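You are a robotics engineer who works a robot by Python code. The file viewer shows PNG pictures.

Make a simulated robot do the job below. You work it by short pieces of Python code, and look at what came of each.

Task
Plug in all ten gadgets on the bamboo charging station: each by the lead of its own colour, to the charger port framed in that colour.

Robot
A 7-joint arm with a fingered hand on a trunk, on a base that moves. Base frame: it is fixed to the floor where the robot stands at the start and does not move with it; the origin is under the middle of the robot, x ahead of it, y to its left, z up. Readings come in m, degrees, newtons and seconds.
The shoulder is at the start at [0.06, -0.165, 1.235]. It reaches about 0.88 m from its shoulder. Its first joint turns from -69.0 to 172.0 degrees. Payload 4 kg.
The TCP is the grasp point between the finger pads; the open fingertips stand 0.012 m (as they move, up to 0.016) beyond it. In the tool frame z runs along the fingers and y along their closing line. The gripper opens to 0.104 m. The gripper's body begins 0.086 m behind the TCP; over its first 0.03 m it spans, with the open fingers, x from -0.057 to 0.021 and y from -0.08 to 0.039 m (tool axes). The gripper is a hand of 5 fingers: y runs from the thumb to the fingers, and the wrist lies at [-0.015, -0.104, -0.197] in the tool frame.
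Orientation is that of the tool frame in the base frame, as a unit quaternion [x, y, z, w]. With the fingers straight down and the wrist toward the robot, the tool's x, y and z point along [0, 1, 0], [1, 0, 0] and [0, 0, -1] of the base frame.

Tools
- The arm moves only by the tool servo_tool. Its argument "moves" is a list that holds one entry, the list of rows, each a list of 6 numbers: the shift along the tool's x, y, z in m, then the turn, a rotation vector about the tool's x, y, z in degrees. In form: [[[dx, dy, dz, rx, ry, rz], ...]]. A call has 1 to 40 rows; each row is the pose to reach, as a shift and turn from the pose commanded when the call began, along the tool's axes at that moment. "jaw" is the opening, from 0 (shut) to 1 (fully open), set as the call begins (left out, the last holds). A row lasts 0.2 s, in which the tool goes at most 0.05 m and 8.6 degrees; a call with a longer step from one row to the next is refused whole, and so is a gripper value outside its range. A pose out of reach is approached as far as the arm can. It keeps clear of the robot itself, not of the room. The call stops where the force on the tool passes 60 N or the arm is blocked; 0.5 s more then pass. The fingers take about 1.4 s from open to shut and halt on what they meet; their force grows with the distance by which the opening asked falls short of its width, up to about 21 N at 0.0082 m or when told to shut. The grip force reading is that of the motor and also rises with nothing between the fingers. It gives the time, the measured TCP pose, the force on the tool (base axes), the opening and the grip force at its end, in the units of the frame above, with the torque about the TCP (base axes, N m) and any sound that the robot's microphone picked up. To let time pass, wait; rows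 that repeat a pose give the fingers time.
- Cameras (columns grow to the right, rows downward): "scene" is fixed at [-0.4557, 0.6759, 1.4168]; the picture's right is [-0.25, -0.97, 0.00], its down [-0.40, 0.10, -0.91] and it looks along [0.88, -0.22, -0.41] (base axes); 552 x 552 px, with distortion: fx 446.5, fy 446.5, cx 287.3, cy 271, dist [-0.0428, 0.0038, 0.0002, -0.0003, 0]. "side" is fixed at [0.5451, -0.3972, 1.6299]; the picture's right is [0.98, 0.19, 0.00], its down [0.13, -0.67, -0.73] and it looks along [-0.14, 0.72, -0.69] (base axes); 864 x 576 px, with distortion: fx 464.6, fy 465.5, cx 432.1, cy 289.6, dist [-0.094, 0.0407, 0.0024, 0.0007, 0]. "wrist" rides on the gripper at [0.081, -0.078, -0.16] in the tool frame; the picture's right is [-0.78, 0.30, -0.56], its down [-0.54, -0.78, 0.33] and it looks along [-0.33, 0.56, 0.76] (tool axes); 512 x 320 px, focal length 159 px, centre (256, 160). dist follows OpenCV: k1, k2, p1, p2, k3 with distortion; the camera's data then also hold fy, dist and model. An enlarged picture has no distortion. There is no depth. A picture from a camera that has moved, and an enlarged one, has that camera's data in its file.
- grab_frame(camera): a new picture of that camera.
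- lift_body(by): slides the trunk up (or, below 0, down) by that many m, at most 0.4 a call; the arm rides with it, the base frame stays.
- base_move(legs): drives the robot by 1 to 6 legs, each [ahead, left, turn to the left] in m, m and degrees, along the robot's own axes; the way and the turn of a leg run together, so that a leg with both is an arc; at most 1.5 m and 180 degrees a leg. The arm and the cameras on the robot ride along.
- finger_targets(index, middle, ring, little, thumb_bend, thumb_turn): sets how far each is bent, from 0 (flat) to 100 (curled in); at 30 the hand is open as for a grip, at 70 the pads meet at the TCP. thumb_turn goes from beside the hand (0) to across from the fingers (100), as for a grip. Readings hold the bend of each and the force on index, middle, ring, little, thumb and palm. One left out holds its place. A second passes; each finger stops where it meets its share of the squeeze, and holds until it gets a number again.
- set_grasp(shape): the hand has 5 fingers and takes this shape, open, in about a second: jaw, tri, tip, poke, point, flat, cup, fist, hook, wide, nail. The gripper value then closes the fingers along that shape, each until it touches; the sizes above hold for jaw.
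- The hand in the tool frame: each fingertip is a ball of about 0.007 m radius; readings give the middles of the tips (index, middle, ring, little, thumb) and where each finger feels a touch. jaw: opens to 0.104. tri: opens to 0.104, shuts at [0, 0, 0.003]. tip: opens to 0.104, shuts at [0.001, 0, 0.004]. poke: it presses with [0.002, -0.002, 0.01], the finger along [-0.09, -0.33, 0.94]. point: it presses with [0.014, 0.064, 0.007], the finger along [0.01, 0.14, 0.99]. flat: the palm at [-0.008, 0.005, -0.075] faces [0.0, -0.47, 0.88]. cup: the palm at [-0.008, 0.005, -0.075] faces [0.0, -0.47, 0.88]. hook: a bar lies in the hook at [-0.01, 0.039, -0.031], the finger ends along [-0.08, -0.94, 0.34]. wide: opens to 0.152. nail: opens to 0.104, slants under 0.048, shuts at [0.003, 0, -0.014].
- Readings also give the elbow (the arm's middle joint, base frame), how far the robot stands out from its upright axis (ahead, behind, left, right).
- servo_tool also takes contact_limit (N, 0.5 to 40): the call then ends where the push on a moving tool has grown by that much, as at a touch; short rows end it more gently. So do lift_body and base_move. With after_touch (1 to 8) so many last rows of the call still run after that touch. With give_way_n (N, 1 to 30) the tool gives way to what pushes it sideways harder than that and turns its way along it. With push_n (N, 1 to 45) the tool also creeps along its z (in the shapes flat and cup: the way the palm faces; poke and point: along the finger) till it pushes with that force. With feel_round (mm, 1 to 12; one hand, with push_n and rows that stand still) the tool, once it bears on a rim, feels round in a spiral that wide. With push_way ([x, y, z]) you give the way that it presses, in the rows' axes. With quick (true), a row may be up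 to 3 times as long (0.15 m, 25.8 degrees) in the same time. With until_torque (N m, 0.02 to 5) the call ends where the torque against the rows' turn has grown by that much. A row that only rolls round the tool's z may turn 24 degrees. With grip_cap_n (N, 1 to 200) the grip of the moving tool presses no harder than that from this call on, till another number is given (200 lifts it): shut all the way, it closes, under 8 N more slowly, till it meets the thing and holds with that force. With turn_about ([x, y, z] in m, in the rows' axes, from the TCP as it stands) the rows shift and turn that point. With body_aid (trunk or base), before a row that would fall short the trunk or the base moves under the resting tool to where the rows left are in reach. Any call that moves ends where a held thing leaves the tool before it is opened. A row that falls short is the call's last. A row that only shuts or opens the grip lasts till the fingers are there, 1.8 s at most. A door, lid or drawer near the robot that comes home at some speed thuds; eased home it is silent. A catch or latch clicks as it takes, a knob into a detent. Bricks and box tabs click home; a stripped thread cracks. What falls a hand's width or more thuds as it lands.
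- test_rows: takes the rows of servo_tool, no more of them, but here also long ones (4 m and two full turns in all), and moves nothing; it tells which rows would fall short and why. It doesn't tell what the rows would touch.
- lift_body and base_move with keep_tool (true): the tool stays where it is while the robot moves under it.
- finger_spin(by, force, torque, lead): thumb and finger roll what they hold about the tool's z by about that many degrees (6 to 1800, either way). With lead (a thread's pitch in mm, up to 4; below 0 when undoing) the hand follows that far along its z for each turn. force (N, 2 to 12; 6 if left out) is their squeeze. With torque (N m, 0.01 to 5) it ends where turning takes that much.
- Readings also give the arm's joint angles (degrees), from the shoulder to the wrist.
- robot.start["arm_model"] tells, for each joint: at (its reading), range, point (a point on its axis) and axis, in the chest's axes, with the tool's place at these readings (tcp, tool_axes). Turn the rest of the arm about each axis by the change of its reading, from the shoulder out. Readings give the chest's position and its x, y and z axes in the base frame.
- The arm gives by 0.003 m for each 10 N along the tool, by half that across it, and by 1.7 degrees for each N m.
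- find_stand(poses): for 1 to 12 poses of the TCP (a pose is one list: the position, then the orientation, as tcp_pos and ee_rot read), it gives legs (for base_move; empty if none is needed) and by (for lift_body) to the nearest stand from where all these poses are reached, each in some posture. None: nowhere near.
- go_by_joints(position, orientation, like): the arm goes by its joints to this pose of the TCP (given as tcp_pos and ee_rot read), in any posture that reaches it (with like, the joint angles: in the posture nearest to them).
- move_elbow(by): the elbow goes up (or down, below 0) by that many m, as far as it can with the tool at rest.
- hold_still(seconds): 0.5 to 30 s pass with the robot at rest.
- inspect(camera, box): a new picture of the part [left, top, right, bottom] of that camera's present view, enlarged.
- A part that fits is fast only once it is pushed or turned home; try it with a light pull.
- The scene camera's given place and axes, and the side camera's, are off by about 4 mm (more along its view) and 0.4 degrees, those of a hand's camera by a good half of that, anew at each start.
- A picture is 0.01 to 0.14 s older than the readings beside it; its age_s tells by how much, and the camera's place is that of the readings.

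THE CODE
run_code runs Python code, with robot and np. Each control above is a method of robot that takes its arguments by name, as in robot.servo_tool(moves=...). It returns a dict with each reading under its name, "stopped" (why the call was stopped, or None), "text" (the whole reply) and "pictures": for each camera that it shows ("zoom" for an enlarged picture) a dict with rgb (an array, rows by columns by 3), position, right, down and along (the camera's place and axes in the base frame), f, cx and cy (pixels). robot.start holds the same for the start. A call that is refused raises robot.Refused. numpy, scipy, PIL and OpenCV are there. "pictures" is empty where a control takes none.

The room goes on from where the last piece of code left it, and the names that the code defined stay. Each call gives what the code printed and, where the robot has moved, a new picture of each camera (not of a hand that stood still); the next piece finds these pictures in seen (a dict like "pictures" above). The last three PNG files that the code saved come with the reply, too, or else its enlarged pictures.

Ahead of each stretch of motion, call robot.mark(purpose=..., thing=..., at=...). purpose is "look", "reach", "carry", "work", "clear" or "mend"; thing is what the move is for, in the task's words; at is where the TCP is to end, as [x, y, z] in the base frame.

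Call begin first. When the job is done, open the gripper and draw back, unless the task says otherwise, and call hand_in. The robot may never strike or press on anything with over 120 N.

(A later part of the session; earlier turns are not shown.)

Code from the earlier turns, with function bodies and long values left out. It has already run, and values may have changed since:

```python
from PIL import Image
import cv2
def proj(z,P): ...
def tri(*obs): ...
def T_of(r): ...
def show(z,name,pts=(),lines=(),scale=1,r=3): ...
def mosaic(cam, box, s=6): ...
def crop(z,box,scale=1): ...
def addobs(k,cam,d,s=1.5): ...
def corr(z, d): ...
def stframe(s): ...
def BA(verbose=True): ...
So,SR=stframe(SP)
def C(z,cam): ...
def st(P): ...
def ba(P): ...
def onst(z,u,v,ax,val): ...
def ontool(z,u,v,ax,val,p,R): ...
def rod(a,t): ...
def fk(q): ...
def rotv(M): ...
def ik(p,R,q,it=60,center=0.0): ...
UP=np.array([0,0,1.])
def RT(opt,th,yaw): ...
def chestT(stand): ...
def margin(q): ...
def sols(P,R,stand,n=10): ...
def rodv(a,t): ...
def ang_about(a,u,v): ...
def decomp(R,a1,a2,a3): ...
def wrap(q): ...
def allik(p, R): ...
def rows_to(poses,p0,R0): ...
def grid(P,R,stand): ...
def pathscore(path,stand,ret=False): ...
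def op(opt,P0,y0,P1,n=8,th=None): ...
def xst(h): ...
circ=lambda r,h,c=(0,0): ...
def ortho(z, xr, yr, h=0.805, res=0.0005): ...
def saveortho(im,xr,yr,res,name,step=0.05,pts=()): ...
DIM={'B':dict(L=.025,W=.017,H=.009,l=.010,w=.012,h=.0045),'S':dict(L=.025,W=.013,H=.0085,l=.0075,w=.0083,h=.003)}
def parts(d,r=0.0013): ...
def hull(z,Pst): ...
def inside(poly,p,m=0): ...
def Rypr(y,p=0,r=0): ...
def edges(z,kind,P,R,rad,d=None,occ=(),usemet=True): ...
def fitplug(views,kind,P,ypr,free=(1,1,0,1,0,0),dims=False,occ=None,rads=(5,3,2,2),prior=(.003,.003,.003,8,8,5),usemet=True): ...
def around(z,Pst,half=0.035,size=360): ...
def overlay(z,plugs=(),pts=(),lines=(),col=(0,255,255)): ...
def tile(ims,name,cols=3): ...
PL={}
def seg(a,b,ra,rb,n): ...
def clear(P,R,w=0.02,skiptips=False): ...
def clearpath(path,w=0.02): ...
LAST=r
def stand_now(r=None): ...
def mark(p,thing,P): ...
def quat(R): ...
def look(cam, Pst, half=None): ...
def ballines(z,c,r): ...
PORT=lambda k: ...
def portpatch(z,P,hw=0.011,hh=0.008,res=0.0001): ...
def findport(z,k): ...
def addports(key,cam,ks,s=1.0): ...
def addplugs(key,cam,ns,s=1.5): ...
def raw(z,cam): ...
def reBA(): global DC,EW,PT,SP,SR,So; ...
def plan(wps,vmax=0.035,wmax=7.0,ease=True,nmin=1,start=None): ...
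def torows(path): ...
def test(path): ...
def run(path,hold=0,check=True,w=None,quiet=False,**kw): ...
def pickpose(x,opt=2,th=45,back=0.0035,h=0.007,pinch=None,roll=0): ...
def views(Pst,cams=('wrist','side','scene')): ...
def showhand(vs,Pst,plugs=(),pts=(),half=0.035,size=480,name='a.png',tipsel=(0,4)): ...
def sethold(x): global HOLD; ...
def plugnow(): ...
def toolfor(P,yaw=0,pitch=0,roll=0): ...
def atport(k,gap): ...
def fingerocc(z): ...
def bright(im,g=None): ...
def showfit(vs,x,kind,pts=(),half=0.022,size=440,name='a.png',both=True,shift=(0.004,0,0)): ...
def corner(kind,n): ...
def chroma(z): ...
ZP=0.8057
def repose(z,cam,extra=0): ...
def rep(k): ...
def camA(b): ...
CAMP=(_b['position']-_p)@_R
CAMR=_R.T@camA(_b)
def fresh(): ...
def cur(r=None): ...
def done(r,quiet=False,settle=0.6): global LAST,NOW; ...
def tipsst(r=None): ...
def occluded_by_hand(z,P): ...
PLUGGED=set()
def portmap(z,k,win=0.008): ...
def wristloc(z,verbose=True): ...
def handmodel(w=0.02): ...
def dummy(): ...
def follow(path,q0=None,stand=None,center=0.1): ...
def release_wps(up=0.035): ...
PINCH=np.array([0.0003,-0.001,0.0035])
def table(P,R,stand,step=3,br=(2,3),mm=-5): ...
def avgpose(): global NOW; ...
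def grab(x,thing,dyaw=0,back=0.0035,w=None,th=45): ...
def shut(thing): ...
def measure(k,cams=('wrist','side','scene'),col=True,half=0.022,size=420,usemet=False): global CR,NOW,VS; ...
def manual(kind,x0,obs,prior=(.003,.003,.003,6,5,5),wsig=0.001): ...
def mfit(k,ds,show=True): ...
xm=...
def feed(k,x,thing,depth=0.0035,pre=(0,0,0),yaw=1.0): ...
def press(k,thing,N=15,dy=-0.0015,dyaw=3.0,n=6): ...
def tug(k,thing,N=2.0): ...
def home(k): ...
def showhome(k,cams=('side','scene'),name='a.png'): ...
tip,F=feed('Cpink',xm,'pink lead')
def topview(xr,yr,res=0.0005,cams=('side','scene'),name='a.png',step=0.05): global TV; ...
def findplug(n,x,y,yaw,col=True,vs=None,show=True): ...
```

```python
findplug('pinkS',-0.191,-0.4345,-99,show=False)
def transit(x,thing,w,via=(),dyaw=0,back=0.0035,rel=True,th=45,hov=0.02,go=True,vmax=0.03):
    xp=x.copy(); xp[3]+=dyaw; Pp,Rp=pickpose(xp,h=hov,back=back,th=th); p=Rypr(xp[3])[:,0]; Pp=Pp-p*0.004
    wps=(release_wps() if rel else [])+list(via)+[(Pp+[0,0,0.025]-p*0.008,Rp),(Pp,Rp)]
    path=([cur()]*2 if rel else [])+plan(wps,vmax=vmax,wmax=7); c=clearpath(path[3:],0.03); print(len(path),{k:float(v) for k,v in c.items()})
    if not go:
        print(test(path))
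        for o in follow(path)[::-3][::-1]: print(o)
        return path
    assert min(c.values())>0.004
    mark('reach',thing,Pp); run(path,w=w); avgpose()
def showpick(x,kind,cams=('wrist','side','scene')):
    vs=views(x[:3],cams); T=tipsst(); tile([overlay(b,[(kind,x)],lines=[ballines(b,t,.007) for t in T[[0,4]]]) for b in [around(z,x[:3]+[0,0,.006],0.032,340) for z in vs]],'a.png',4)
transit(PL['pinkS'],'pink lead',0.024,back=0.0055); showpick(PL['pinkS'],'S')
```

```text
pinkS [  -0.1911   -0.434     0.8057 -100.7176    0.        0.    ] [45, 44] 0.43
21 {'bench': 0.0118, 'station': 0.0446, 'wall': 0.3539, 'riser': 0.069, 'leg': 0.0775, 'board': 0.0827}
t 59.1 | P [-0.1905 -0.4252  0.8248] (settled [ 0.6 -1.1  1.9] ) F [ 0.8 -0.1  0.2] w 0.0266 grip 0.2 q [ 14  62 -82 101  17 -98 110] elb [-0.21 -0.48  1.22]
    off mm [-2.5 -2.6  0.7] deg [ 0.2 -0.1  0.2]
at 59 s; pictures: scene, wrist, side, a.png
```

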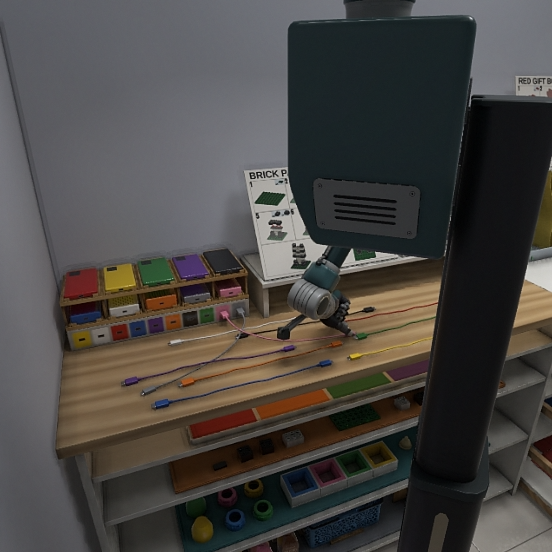

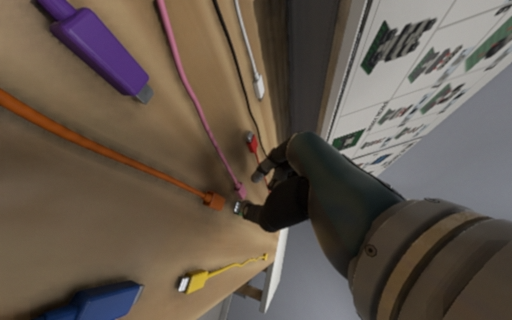

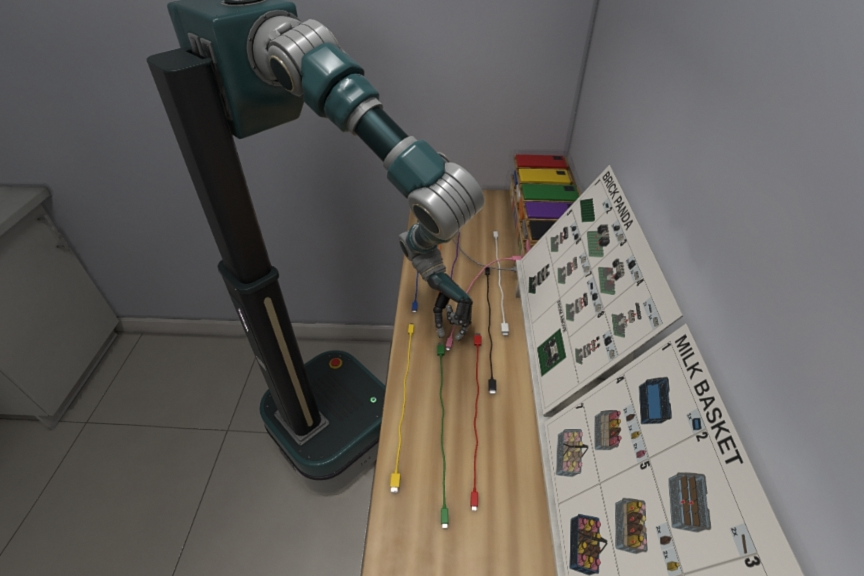

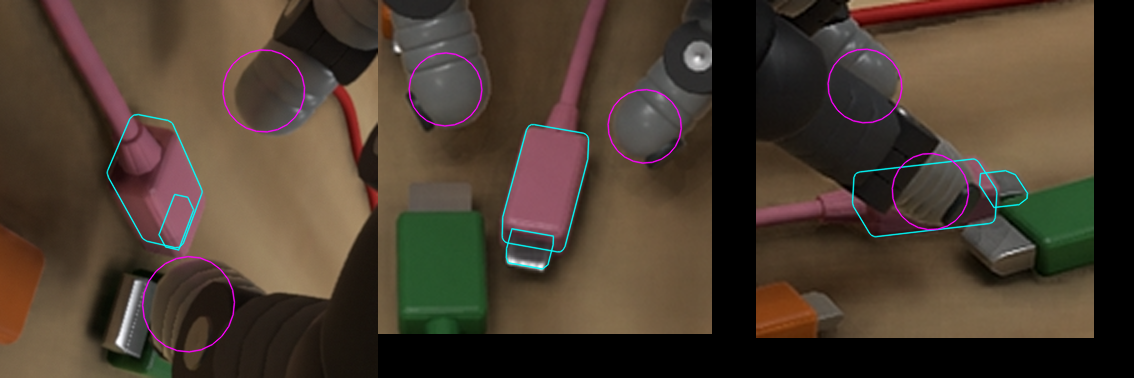

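```python
def shut(thing):
    P,R=cur(); mark('reach',thing,P); run([(P,R)],hold=3,w=0.0,check=False,quiet=True); avgpose()
    print('shut: w',LAST['width'],'grip',LAST['grasp_force'],'ff',LAST['finger forces'],'tips',LAST['fingertips'][0],LAST['fingertips'][4],'F',(np.array(LAST['ft_force'])@SR).round(1))
def holdguess(x,dyaw=0):
    # the plug centres itself between the tips and turns nearly square to them
    P,R=cur(); T=tipsst()[[0,4]]; l=R[:,1]; y=x.copy(); y[:3]+=l*((T.mean(0)-x[:3])@l); y[2]=ZP; hy=np.degrees(np.arctan2(-l[0],l[1])); y[3]=hy+dyaw; y[4:]=0; sethold(y); return y
def carry(k,thing,via,vmax=0.025,gap=0.008,go=True,drop=0.004):
    x0=plugnow(); wps=[toolfor(x0[:3]+[0,0,0.02],x0[3])]+[toolfor(p,y) for p,y in via]+[toolfor(atport(k,0.022)+[0,0,drop]),toolfor(atport(k,gap))]
    path=plan(wps,vmax=vmax,wmax=6.5); c=clearpath(path[1:]); kind='B' if k[0]=='C' else 'S'
    print(len(path),{a:float(v) for a,v in c.items()},'home clear',round(min(clear(*toolfor(home(k)[:3]+[0.002,0,0],4),0.012).values()),4))
    if not go:
        print(test(path))
        for o in follow(path)[::-3][::-1]: print(o)
        return path
    assert min(c.values())>0.004
    mark('carry',thing,path[-1][0]); run(path,hold=1); avgpose()
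def measure(k,cams=('wrist','side','scene'),half=0.022,size=420):
    global VS,CR
    kind='B' if k[0]=='C' else 'S'; x=plugnow(); VS=[]
    for c in cams:
        z=look(c,x[:3])
        if c=='wrist':
            P,R=cur(); A=SR@R@CAMR; z.update(position=ba(P+R@CAMP),right=A[:,0],down=A[:,1],along=A[:,2]); z=C(z,'wrist')
        VS.append(z)
    CR=[around(z,x[:3]+(0.004,0,0),half,size) for z in VS]; print('   expected',x,'port',PORT(k),'offsets',[i*max(c['rgb'].shape[1] for c in CR) for i in range(len(CR))],'grip',LAST['grasp_force'])
    showfit(VS,x,kind,[PORT(k)],half=half,size=size)
grab(PL['pinkS'],'pink lead',back=0.0055); shut('pink lead'); print(holdguess(PL['pinkS']))
assert LAST['grasp_force']>8 and LAST['width']>0.002
carry('Gpink','pink lead',[([-0.15,-0.35,0.87],-70),([-0.095,-0.22,0.89],-20)]); measure('Gpink')
```

```text
stopped in row 8: the force on the tool changed by as much as was asked; the commanded pose now lies on the ro
down: touch [ 1.  -0.4  0.5] F [ 0.2  0.1 -0.4] tips z [0.8093 0.8099]
    mean force: [0.15, 0.19, 0.23]
shut: w 0.0178 grip 9.3 ff [6.1, 0.0, 0.0, 0.0, 6.1, 0.0] tips [0.0012, 0.0118, 0.0027] [-0.0003, -0.0118, 0.0023] F [0.7 0.3 1.3]
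[  -0.1892   -0.4343    0.8057 -100.8638    0.        0.    ]
19 {'bench': 0.0286, 'station': 0.0205, 'wall': 0.3818, 'riser': 0.0356, 'leg': 0.0451, 'board': 0.0465} home clear 0.0037
t 67.0 | P [-0.0337 -0.1798  0.8907] (settled [1.4 0.3 1. ] ) F [-0.2  0.3 -0.5] w 0.0012 grip 0.0 q [ 37  73 -97 101 -43 -38  69] elb [-0.17 -0.48  1.29]
    stopped in row 20: the held thing left the tool; the commanded pose is now the measured one
    off mm [-2.5  0.1  2. ] deg [-0.1 -0.2 -0.1]
   expected [-0.0266 -0.1799  0.8843 -0.0415 -0.192  -0.1245] port [ 0.0038 -0.1799  0.8828] offsets [0, 429, 858] grip 0.0
at 67 s; pictures: scene, wrist, side, a.png
```

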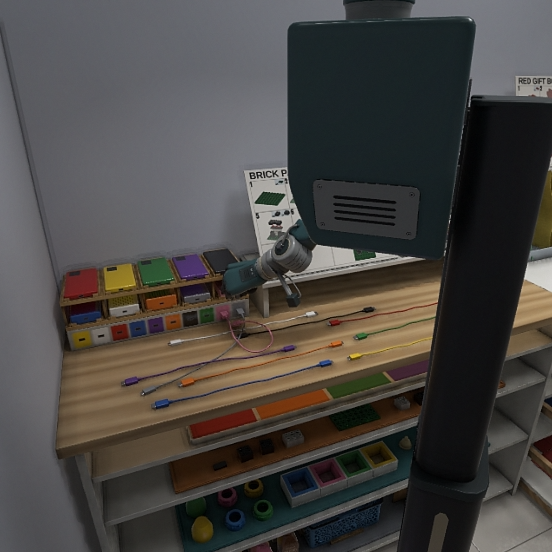

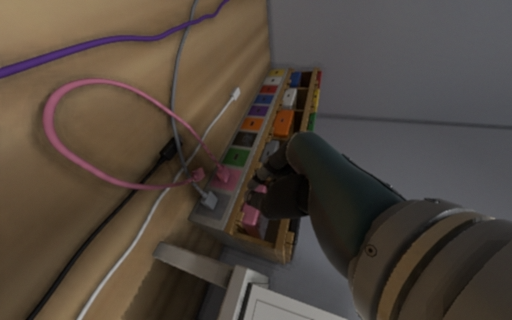

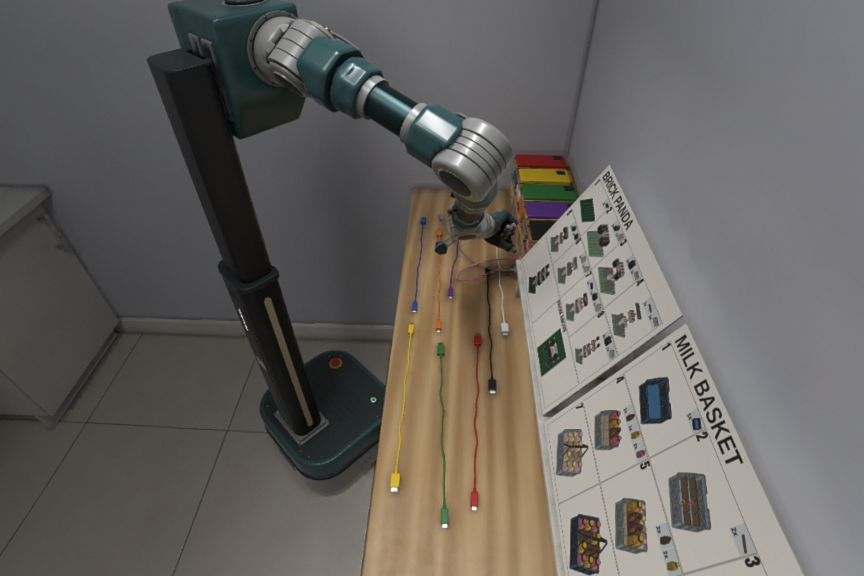

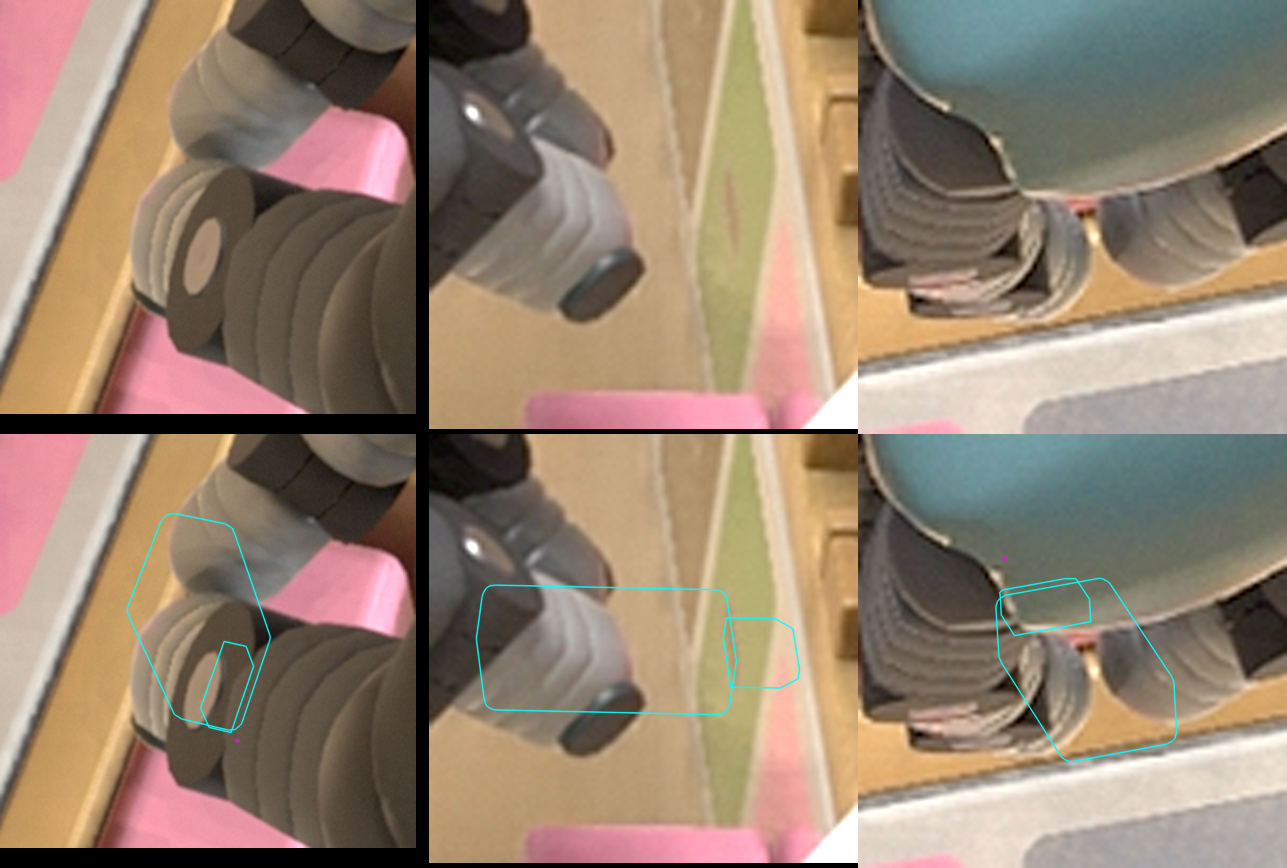

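```python
w=C(mosaic('wrist',[130,110,260,230]),'wrist'); s=look('scene',[-0.06,-0.19,0.82]); d=look('side',[-0.06,-0.19,0.82])
Image.fromarray(bright(w['rgb'])).save('a.png'); Image.fromarray(cv2.resize(bright(s['rgb']),None,fx=1.6,fy=1.6,interpolation=cv2.INTER_CUBIC)).save('b.png'); Image.fromarray(bright(d['rgb'])).save('c.png')
```

```text
at 67 s; pictures: a.png, b.png, c.png
```

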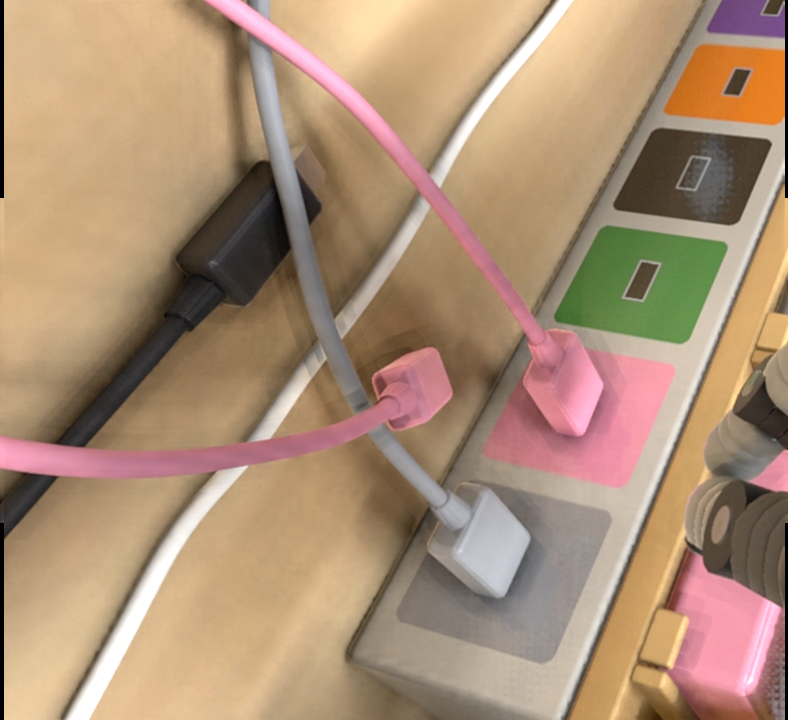

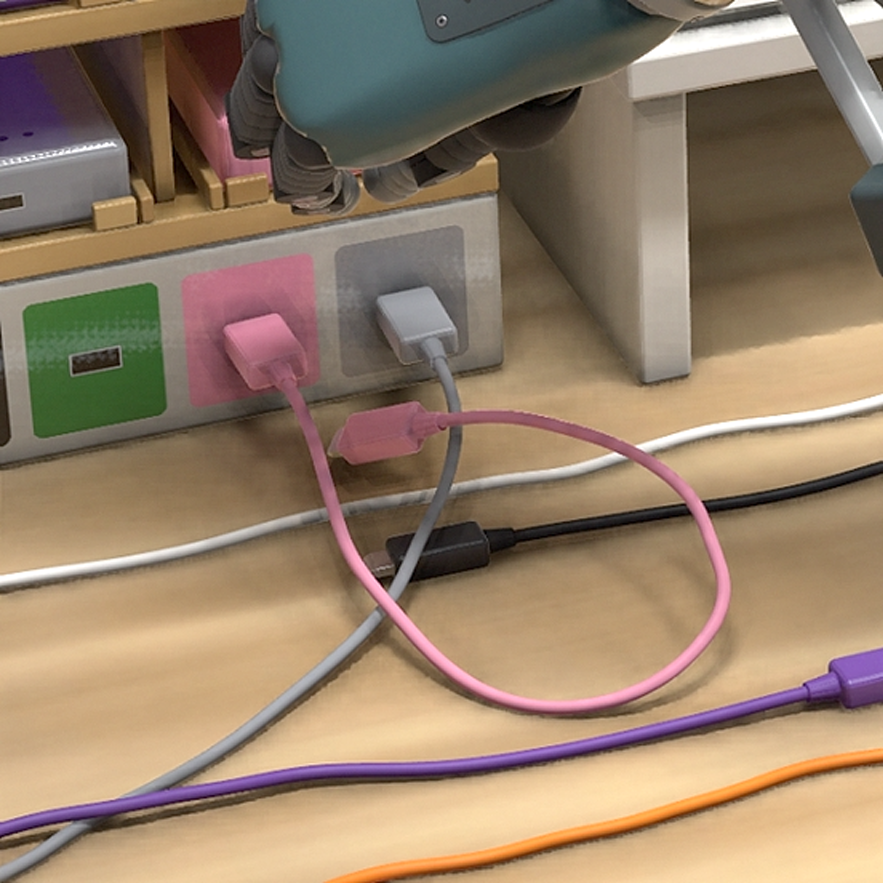

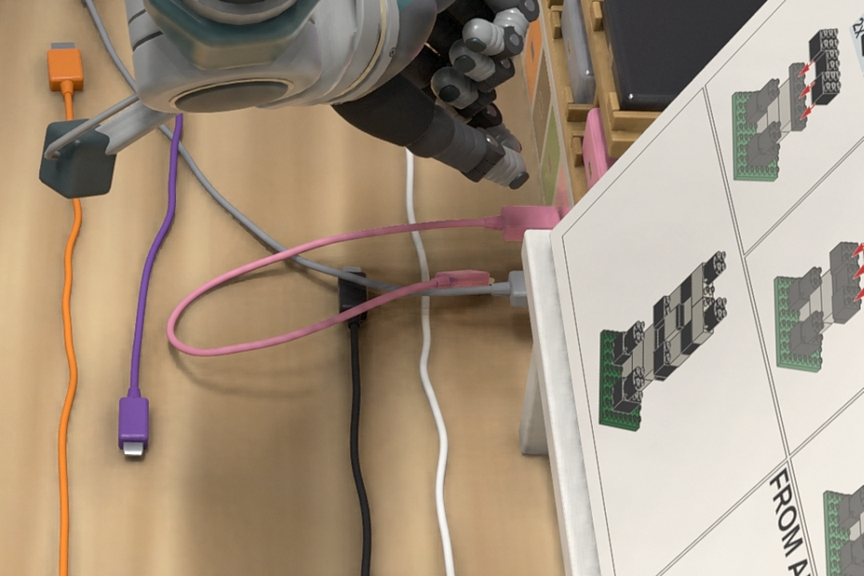

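```python
s2=crop(s,[0,0,552,552],1.6)
pr=tri((s2,441,420),(d,427,283),(w,392,405)); pc=tri((s2,383,433),(d,464,278),(w,414,388)); print(st(pr[0]),pr[1],st(pc[0]),pc[1])
a=st(pc[0])-st(pr[0]); print(np.linalg.norm(a),np.degrees(np.arctan2(a[1],a[0])),np.degrees(np.arcsin(-a[2]/np.linalg.norm(a))))
VS=[w,d,s]; xg=np.r_[st(pc[0]),np.degrees(np.arctan2(a[1],a[0])),np.degrees(np.arcsin(-a[2]/np.linalg.norm(a))),0]
best=[]
for roll in (-60,-30,0,30,60,90):
    f=fitplug([chroma(z) for z in VS],'S',xg[:3],[xg[3],xg[4],roll],free=(1,)*6,rads=(8,6,4,3,2),prior=(.003,.003,.003,10,10,25),usemet=False); best.append(f); print(roll,f[0],f[2],round(f[3],2))
f=min(best,key=lambda f:f[3]/sum(f[2])); showfit(VS,f[0],'S',shift=(0,0,0),size=400)
```

```text
[-0.0604 -0.1914  0.8263] [0.0009320722324571898, 0.0015670618864147313, 0.0014892999853037996] [-0.0433 -0.1787  0.8164] [0.0008052782876994458, 0.0008013191926329215, 0.0007453028446766725]
0.02352035525612067 36.62501508584849 24.851168673515293
-60 [ -0.0434  -0.1796   0.8157  38.4378  26.3649 -55.4484] [32, 33, 37] 0.5
-30 [ -0.0424  -0.1787   0.8157  45.2495  22.4699 -20.1803] [65, 25, 29] 0.39
0 [ -0.0414  -0.1791   0.8156  39.5462  23.1459 -12.7952] [48, 32, 22] 0.33
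30 [-0.0463 -0.1792  0.8161 35.9335 24.8846 48.3458] [37, 17, 16] 0.24
60 [-0.0438 -0.1793  0.8159 39.5809 29.262  63.7015] [37, 22, 35] 0.42
90 [-0.0443 -0.1793  0.8167 39.4663 26.2469 92.8202] [28, 17, 35] 0.28
at 67 s; pictures: a.png
```

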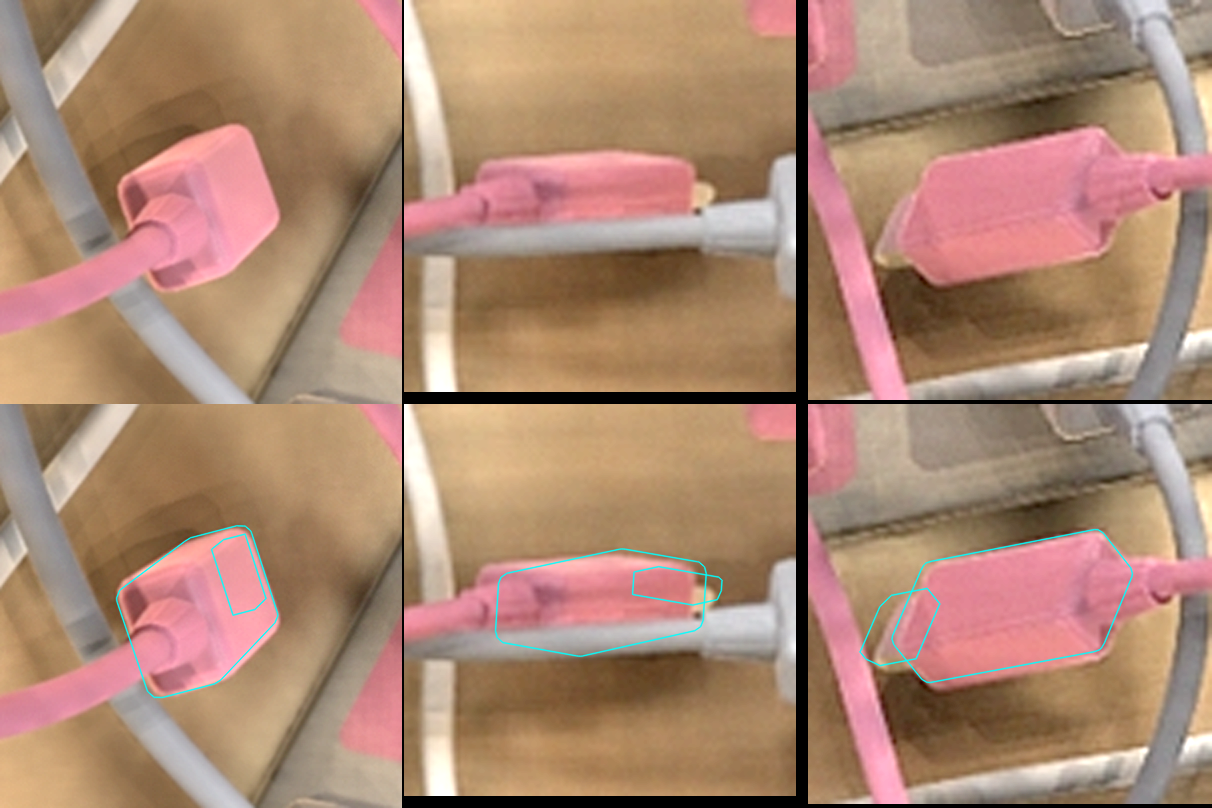

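```python
from scipy.interpolate import splprep,splev
def dense(p,n=300):
    p=np.array(p,float); t,_=splprep(p.T,s=0,k=min(3,len(p)-1)); return np.array(splev(np.linspace(0,1,n),t)).T
def trace(z1,p1,z2,p2,n=25):
    A=dense(p1,n); B=dense(p2,400); out=[]; j0=0
    for i,a in enumerate(A):
        e=np.array([tri((z1,*a),(z2,*b))[1][0] for b in B]); e=e+np.abs(np.arange(400)/399-i/(n-1))**2*0.03; j=e.argmin(); out.append(st(tri((z1,*a),(z2,*B[j]))[0]))
    return np.array(out)
cab=trace(s2,[(441,420),(500,415),(570,428),(640,456),(695,500),(721,560),(721,615),(680,672),(620,700),(555,708),(490,694),(430,655),(385,600),(345,545),(320,460),(292,388)],d,[(427,283),(390,296),(350,314),(300,333),(250,346),(205,353),(178,346),(171,328),(185,302),(225,276),(280,258),(330,239),(400,228),(480,223)])
L=np.r_[0,np.cumsum(np.linalg.norm(np.diff(cab,axis=0),axis=1))]
for l,c in zip(L,cab): print(round(l,3),c)
Image.fromarray(overlay(w,lines=[cab[:7]])).save('a.png')
```

```text
0.0 [-0.061  -0.191   0.8256]
0.013 [-0.0685 -0.2003  0.8301]
0.027 [-0.0788 -0.2092  0.8326]
0.041 [-0.0898 -0.2176  0.8335]
0.054 [-0.1007 -0.2253  0.8335]
0.068 [-0.1128 -0.232   0.8327]
0.082 [-0.1262 -0.2368  0.831 ]
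0.096 [-0.1398 -0.2386  0.8275]
0.109 [-0.1519 -0.2373  0.8224]
0.123 [-0.1636 -0.233   0.8171]
0.135 [-0.1713 -0.2248  0.8124]
0.146 [-0.1709 -0.2163  0.8051]
0.159 [-0.1747 -0.2044  0.8051]
0.17 [-0.1731 -0.1937  0.8039]
0.181 [-0.1685 -0.1838  0.8031]
0.192 [-0.1614 -0.1749  0.8036]
0.204 [-0.1515 -0.1676  0.8048]
0.218 [-0.1389 -0.1623  0.8065]
0.232 [-0.126  -0.159   0.8094]
0.245 [-0.1136 -0.1556  0.8133]
0.259 [-0.1011 -0.1526  0.8173]
0.274 [-0.0869 -0.1523  0.8213]
0.289 [-0.0717 -0.1541  0.8254]
0.307 [-0.0544 -0.1561  0.8286]
0.326 [-0.0359 -0.1559  0.8308]
at 67 s; pictures: a.png
```

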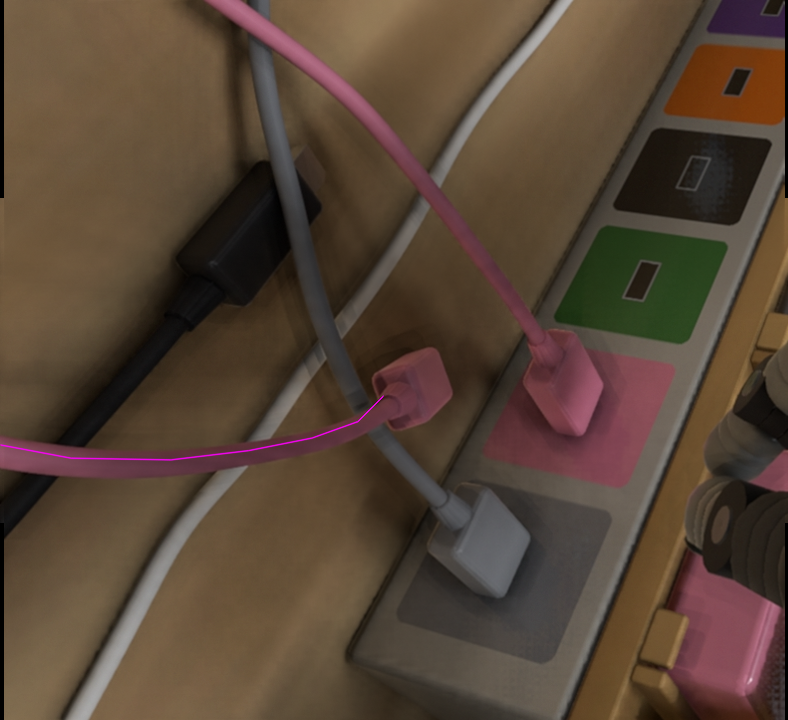

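```python
cp=np.array([-0.084,-0.2135,0.8325]); Rc_=RT(2,45,38); Pc=cp-[0,0,0.001]-Rc_@PINCH
P,R=cur(); path=plan([(P+[-0.03,-0.008,0.002],RT(2,45,10)),(Pc+[-0.002,-0.002,0.03],Rc_),(Pc,Rc_)],vmax=0.015,wmax=6); print(clearpath(path))
mark('mend','pink lead',Pc); run(path,w=0.022); avgpose()
vs=views(cp); T=tipsst(); tile([overlay(b,pts=[cp],lines=[ballines(b,t,.007) for t in T[[0,4]]]) for b in [around(z,cp,0.04,400) for z in vs]],'a.png',4); print(T[[0,4]].mean(0))
```

```text
{'bench': np.float64(0.0219), 'station': np.float64(0.0319), 'wall': np.float64(0.3839), 'riser': np.float64(0.0383), 'leg': np.float64(0.0476), 'board': np.float64(0.0502)}
t 69.6 | P [-0.0863 -0.2133  0.8343] (settled [1.1 1.6 0.2] ) F [-0.2 -0.3  0.1] w 0.024 grip 0.1 q [  34   72 -104   83 -127  -34  128] elb [-0.18 -0.48  1.28]
    off mm [0.1 0.8 0.1] deg [ 0.  -0.   0.1]
[-0.0846 -0.2131  0.8308]
at 70 s; pictures: scene, wrist, side, a.png
```

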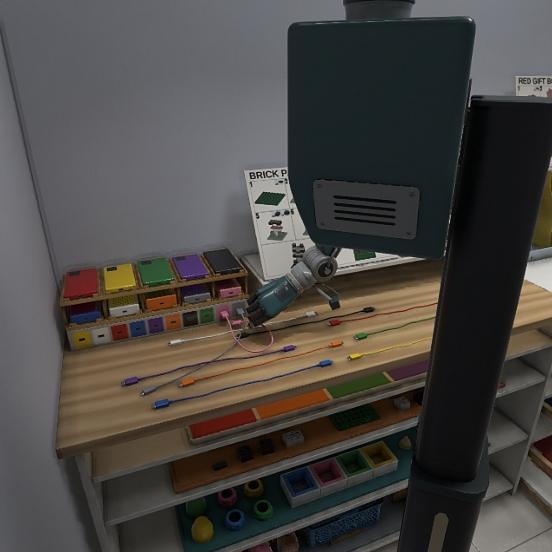

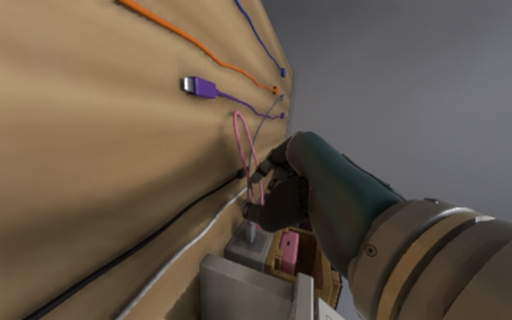

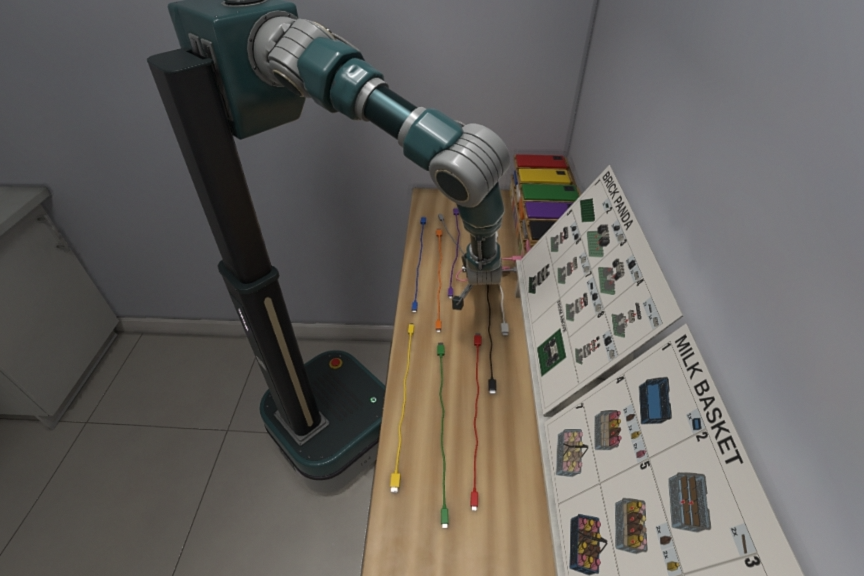

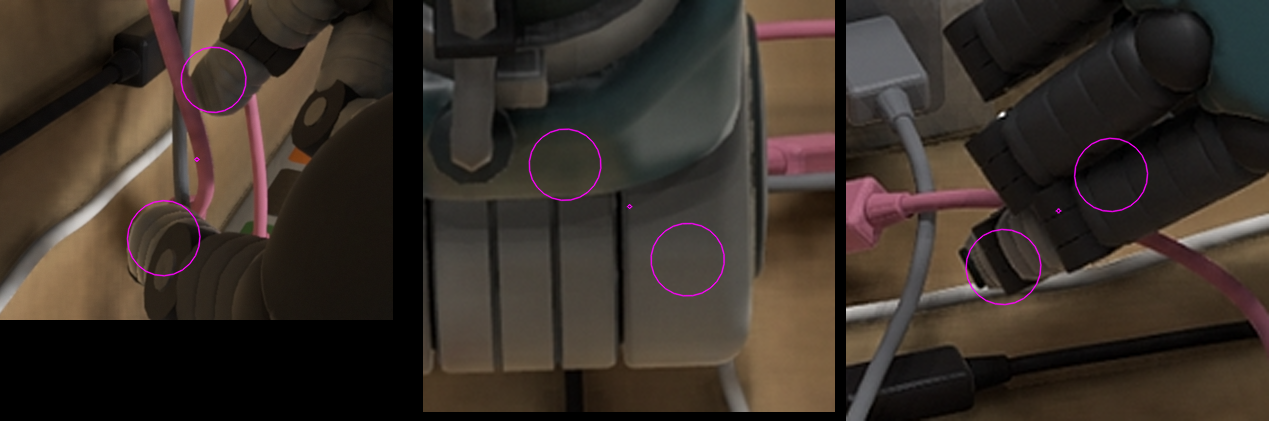

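```python
a=around(vs[2],[-0.058,-0.19,0.825],0.02,520); Image.fromarray(bright(a['rgb'])).save('a.png')
```

```text
at 70 s; pictures: a.png
```

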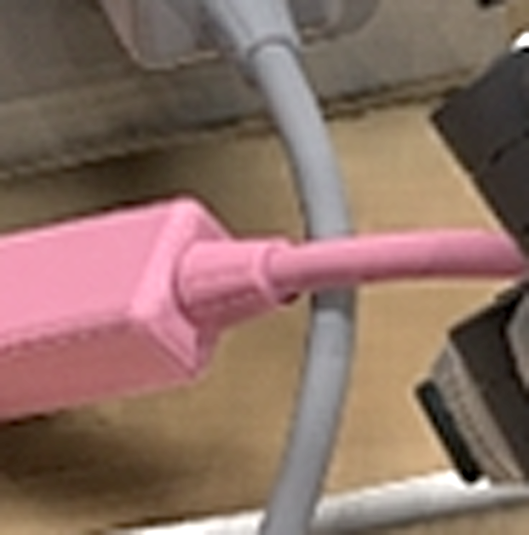

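```python
P,R=cur(); mark('mend','pink lead',P); run([(P+[0,0,0.0013],R)],hold=4,w=0.0,check=False,grip_cap_n=8); avgpose(); print(LAST['finger forces'],LAST['fingertips'][0],LAST['fingertips'][4])
if LAST['finger forces'][0]>2:
    at=lambda p,y,th=45:(np.array(p)-RT(2,th,y)@PINCH,RT(2,th,y))
    path=plan([at([-0.092,-0.22,0.862],34),at([-0.125,-0.29,0.868],-25),at([-0.16,-0.36,0.845],-92)],vmax=0.018,wmax=6.5); print(clearpath(path))
    mark('mend','pink lead',path[-1][0]); run(path,hold=1); avgpose()
c=tipsst()[[0,4]].mean(0)+[0,-0.035,-0.015]; vs=views(c); tile([bright(around(z,c,0.05,420)['rgb']) for z in vs],'a.png')
```

```text
t 71.1 | P [-0.086  -0.2131  0.8348] (settled [1.1 1.7 0.2] ) F [0.2 0.1 0.5] w 0.0002 grip 2.8 q [  34   72 -104   83 -127  -33  128] elb [-0.18 -0.48  1.28]
    mean force: [-0.07, -0.12, 0.0]
    off mm [ 0.9  1.  -0.7] deg [-0. -0. -0.]
[0.0, 0.1, 0.0, 0.1, 0.1, 0.1] [0.0009, 0.0057, 0.0049] [0.0, -0.0082, 0.0038]
at 72 s; pictures: scene, wrist, side, a.png
```

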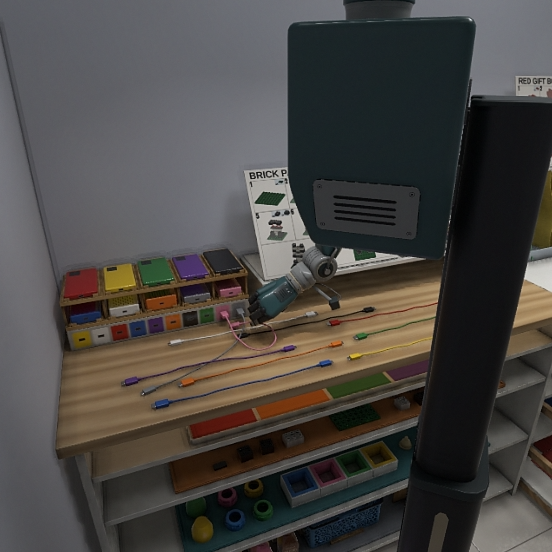

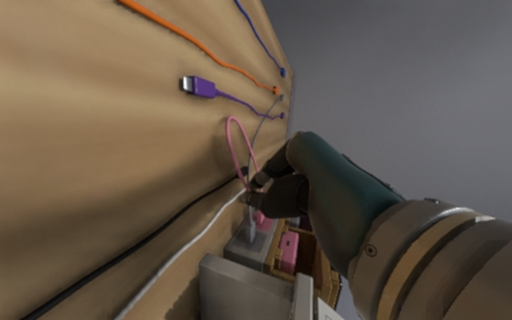

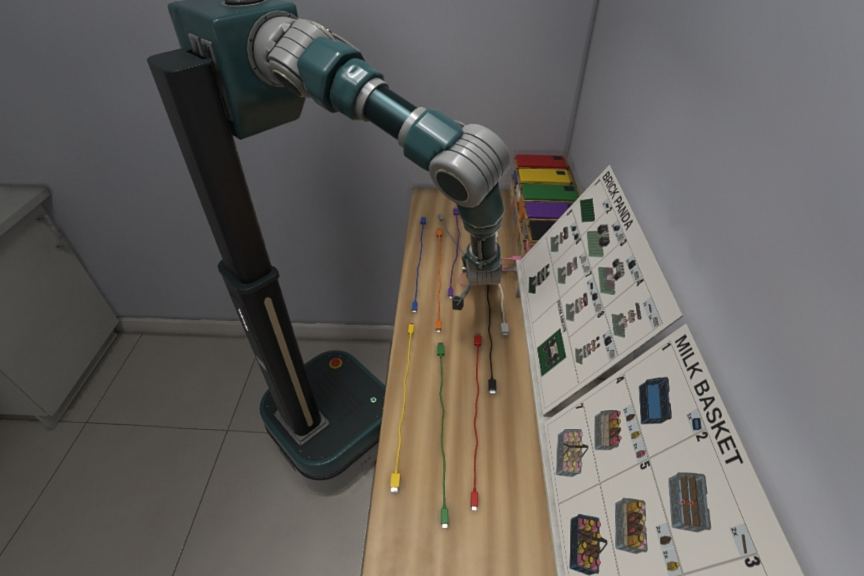

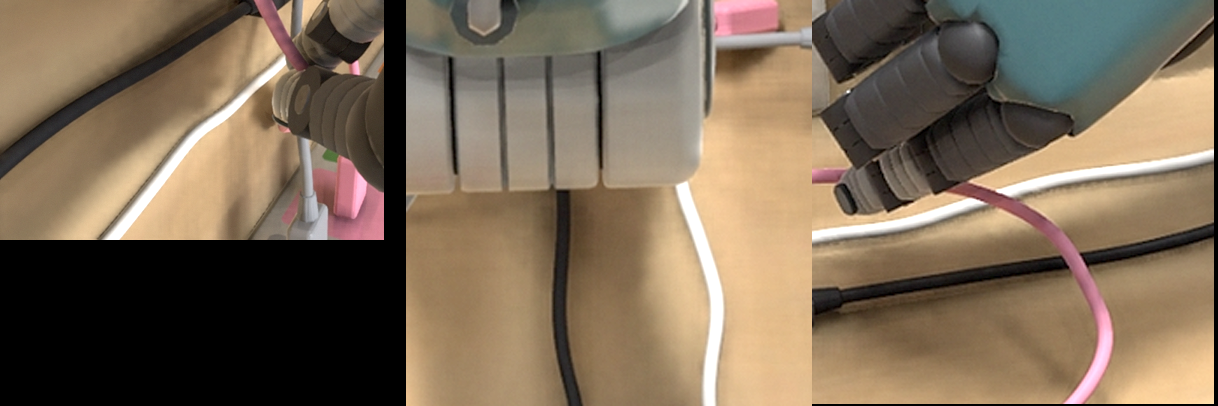

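```python
c=tipsst()[[0,4]].mean(0); vs=views(c,('wrist','scene')); T=tipsst()
tile([bright(around(z,c,0.025,520)['rgb']) for z in vs]+[bright(around(vs[1],c+[0.02,0.02,-0.005],0.05,520)['rgb'])],'a.png')
```

```text
at 72 s; pictures: a.png
```

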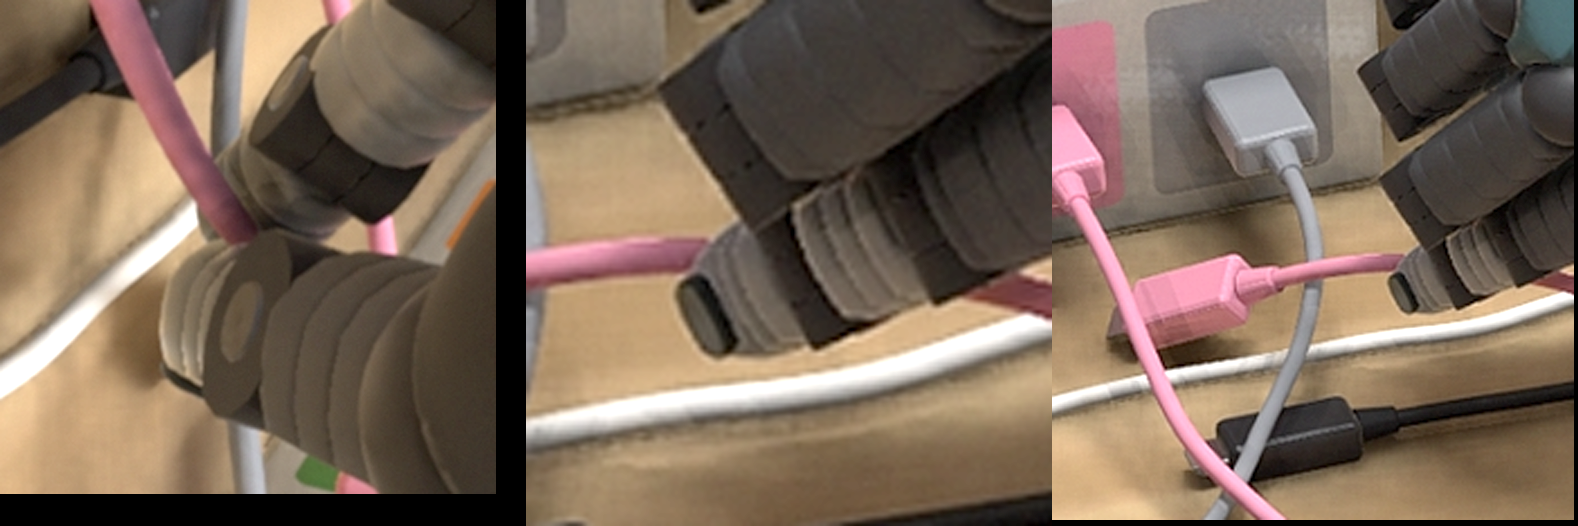

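```python
at=lambda p,y,th=45:(np.array(p)-RT(2,th,y)@PINCH,RT(2,th,y))
path=plan([at([-0.094,-0.221,0.862],34),at([-0.125,-0.29,0.868],-25),at([-0.16,-0.36,0.845],-92)],vmax=0.018,wmax=6.5); print(clearpath(path))
mark('mend','pink lead',path[-1][0]); run(path,hold=1); avgpose()
c=tipsst()[[0,4]].mean(0)+[0,-0.025,-0.015]; vs=views(c); tile([bright(around(z,c,0.055,420)['rgb']) for z in vs],'a.png')
```

```text
{'bench': np.float64(0.0328), 'station': np.float64(0.0699), 'wall': np.float64(0.3966), 'riser': np.float64(0.0482), 'leg': np.float64(0.0505), 'board': np.float64(0.0647)}
t 77.5 | P [-0.1598 -0.3583  0.8484] (settled [-0.7  0.4  1.8] ) F [0.2 0.5 0.2] w 0.0002 grip 8.5 q [  15   59  -75  103   10 -104   97] elb [-0.21 -0.46  1.2 ]
    off mm [-0.9 -0.5  0.7] deg [-0.1  0.1 -0.2]
at 78 s; pictures: scene, wrist, side, a.png
```

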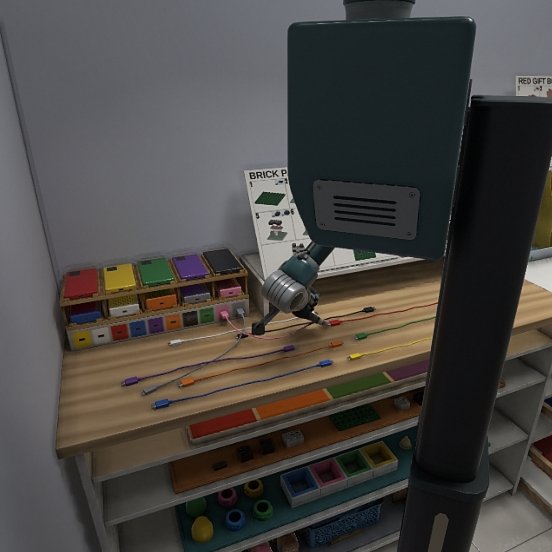

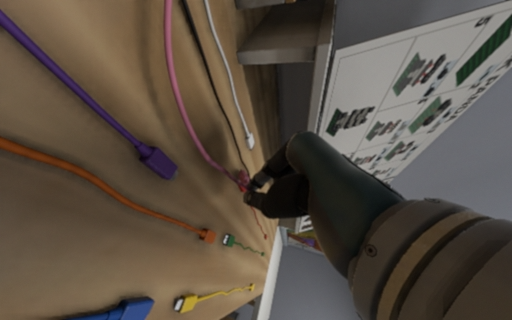

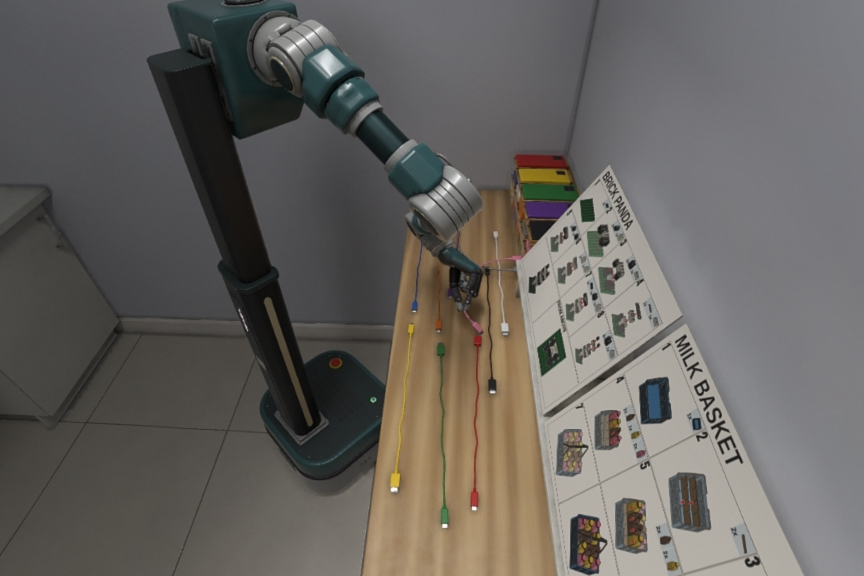

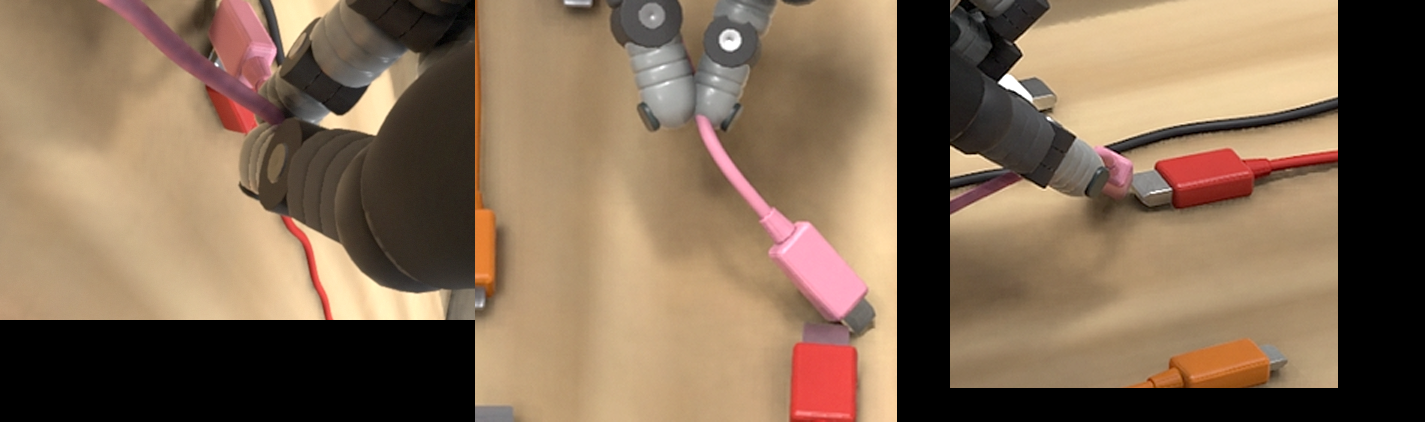

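```python
path=plan([at([-0.178,-0.343,0.832],-80),at([-0.188,-0.333,0.814],-68)],vmax=0.008,wmax=5); print(clearpath(path))
mark('mend','pink lead',path[-1][0]); run(path); avgpose()
P,R=cur(); mark('mend','pink lead',P+[0,0,0.014]); run([(P,R)]*2+plan([(P+[0.002,-0.004,0.016],R)],vmax=0.008),w=0.024,grip_cap_n=200); avgpose()
topview((-0.23,-0.09),(-0.45,-0.29),0.00035)
```

```text
{'bench': np.float64(0.0044), 'station': np.float64(0.1355), 'wall': np.float64(0.3963), 'riser': np.float64(0.0836), 'leg': np.float64(0.1008), 'board': np.float64(0.0976)}
t 79.6 | P [-0.1862 -0.3293  0.8165] (settled [2.3 0.2 0.4] ) F [-0.6  0.4  0.1] w 0.0002 grip 7.5 q [ 14  55 -87 103  -9 -99  92] elb [-0.22 -0.46  1.18]
    off mm [ 1.7  1.3 -0.2] deg [-0.1  0.2  0.1]
t 82.4 | P [-0.1865 -0.3335  0.8322] (settled [-0.4  0.5 -0.2] ) F [-0.9 -0.4  0. ] w 0.0254 grip 0.0 q [  14   57  -86  107   -9 -100   91] elb [-0.22 -0.46  1.19]
    off mm [-1.1 -0.2 -0.1] deg [ 0.  -0.1 -0.1]
at 82 s; pictures: scene, wrist, side, a.png
```

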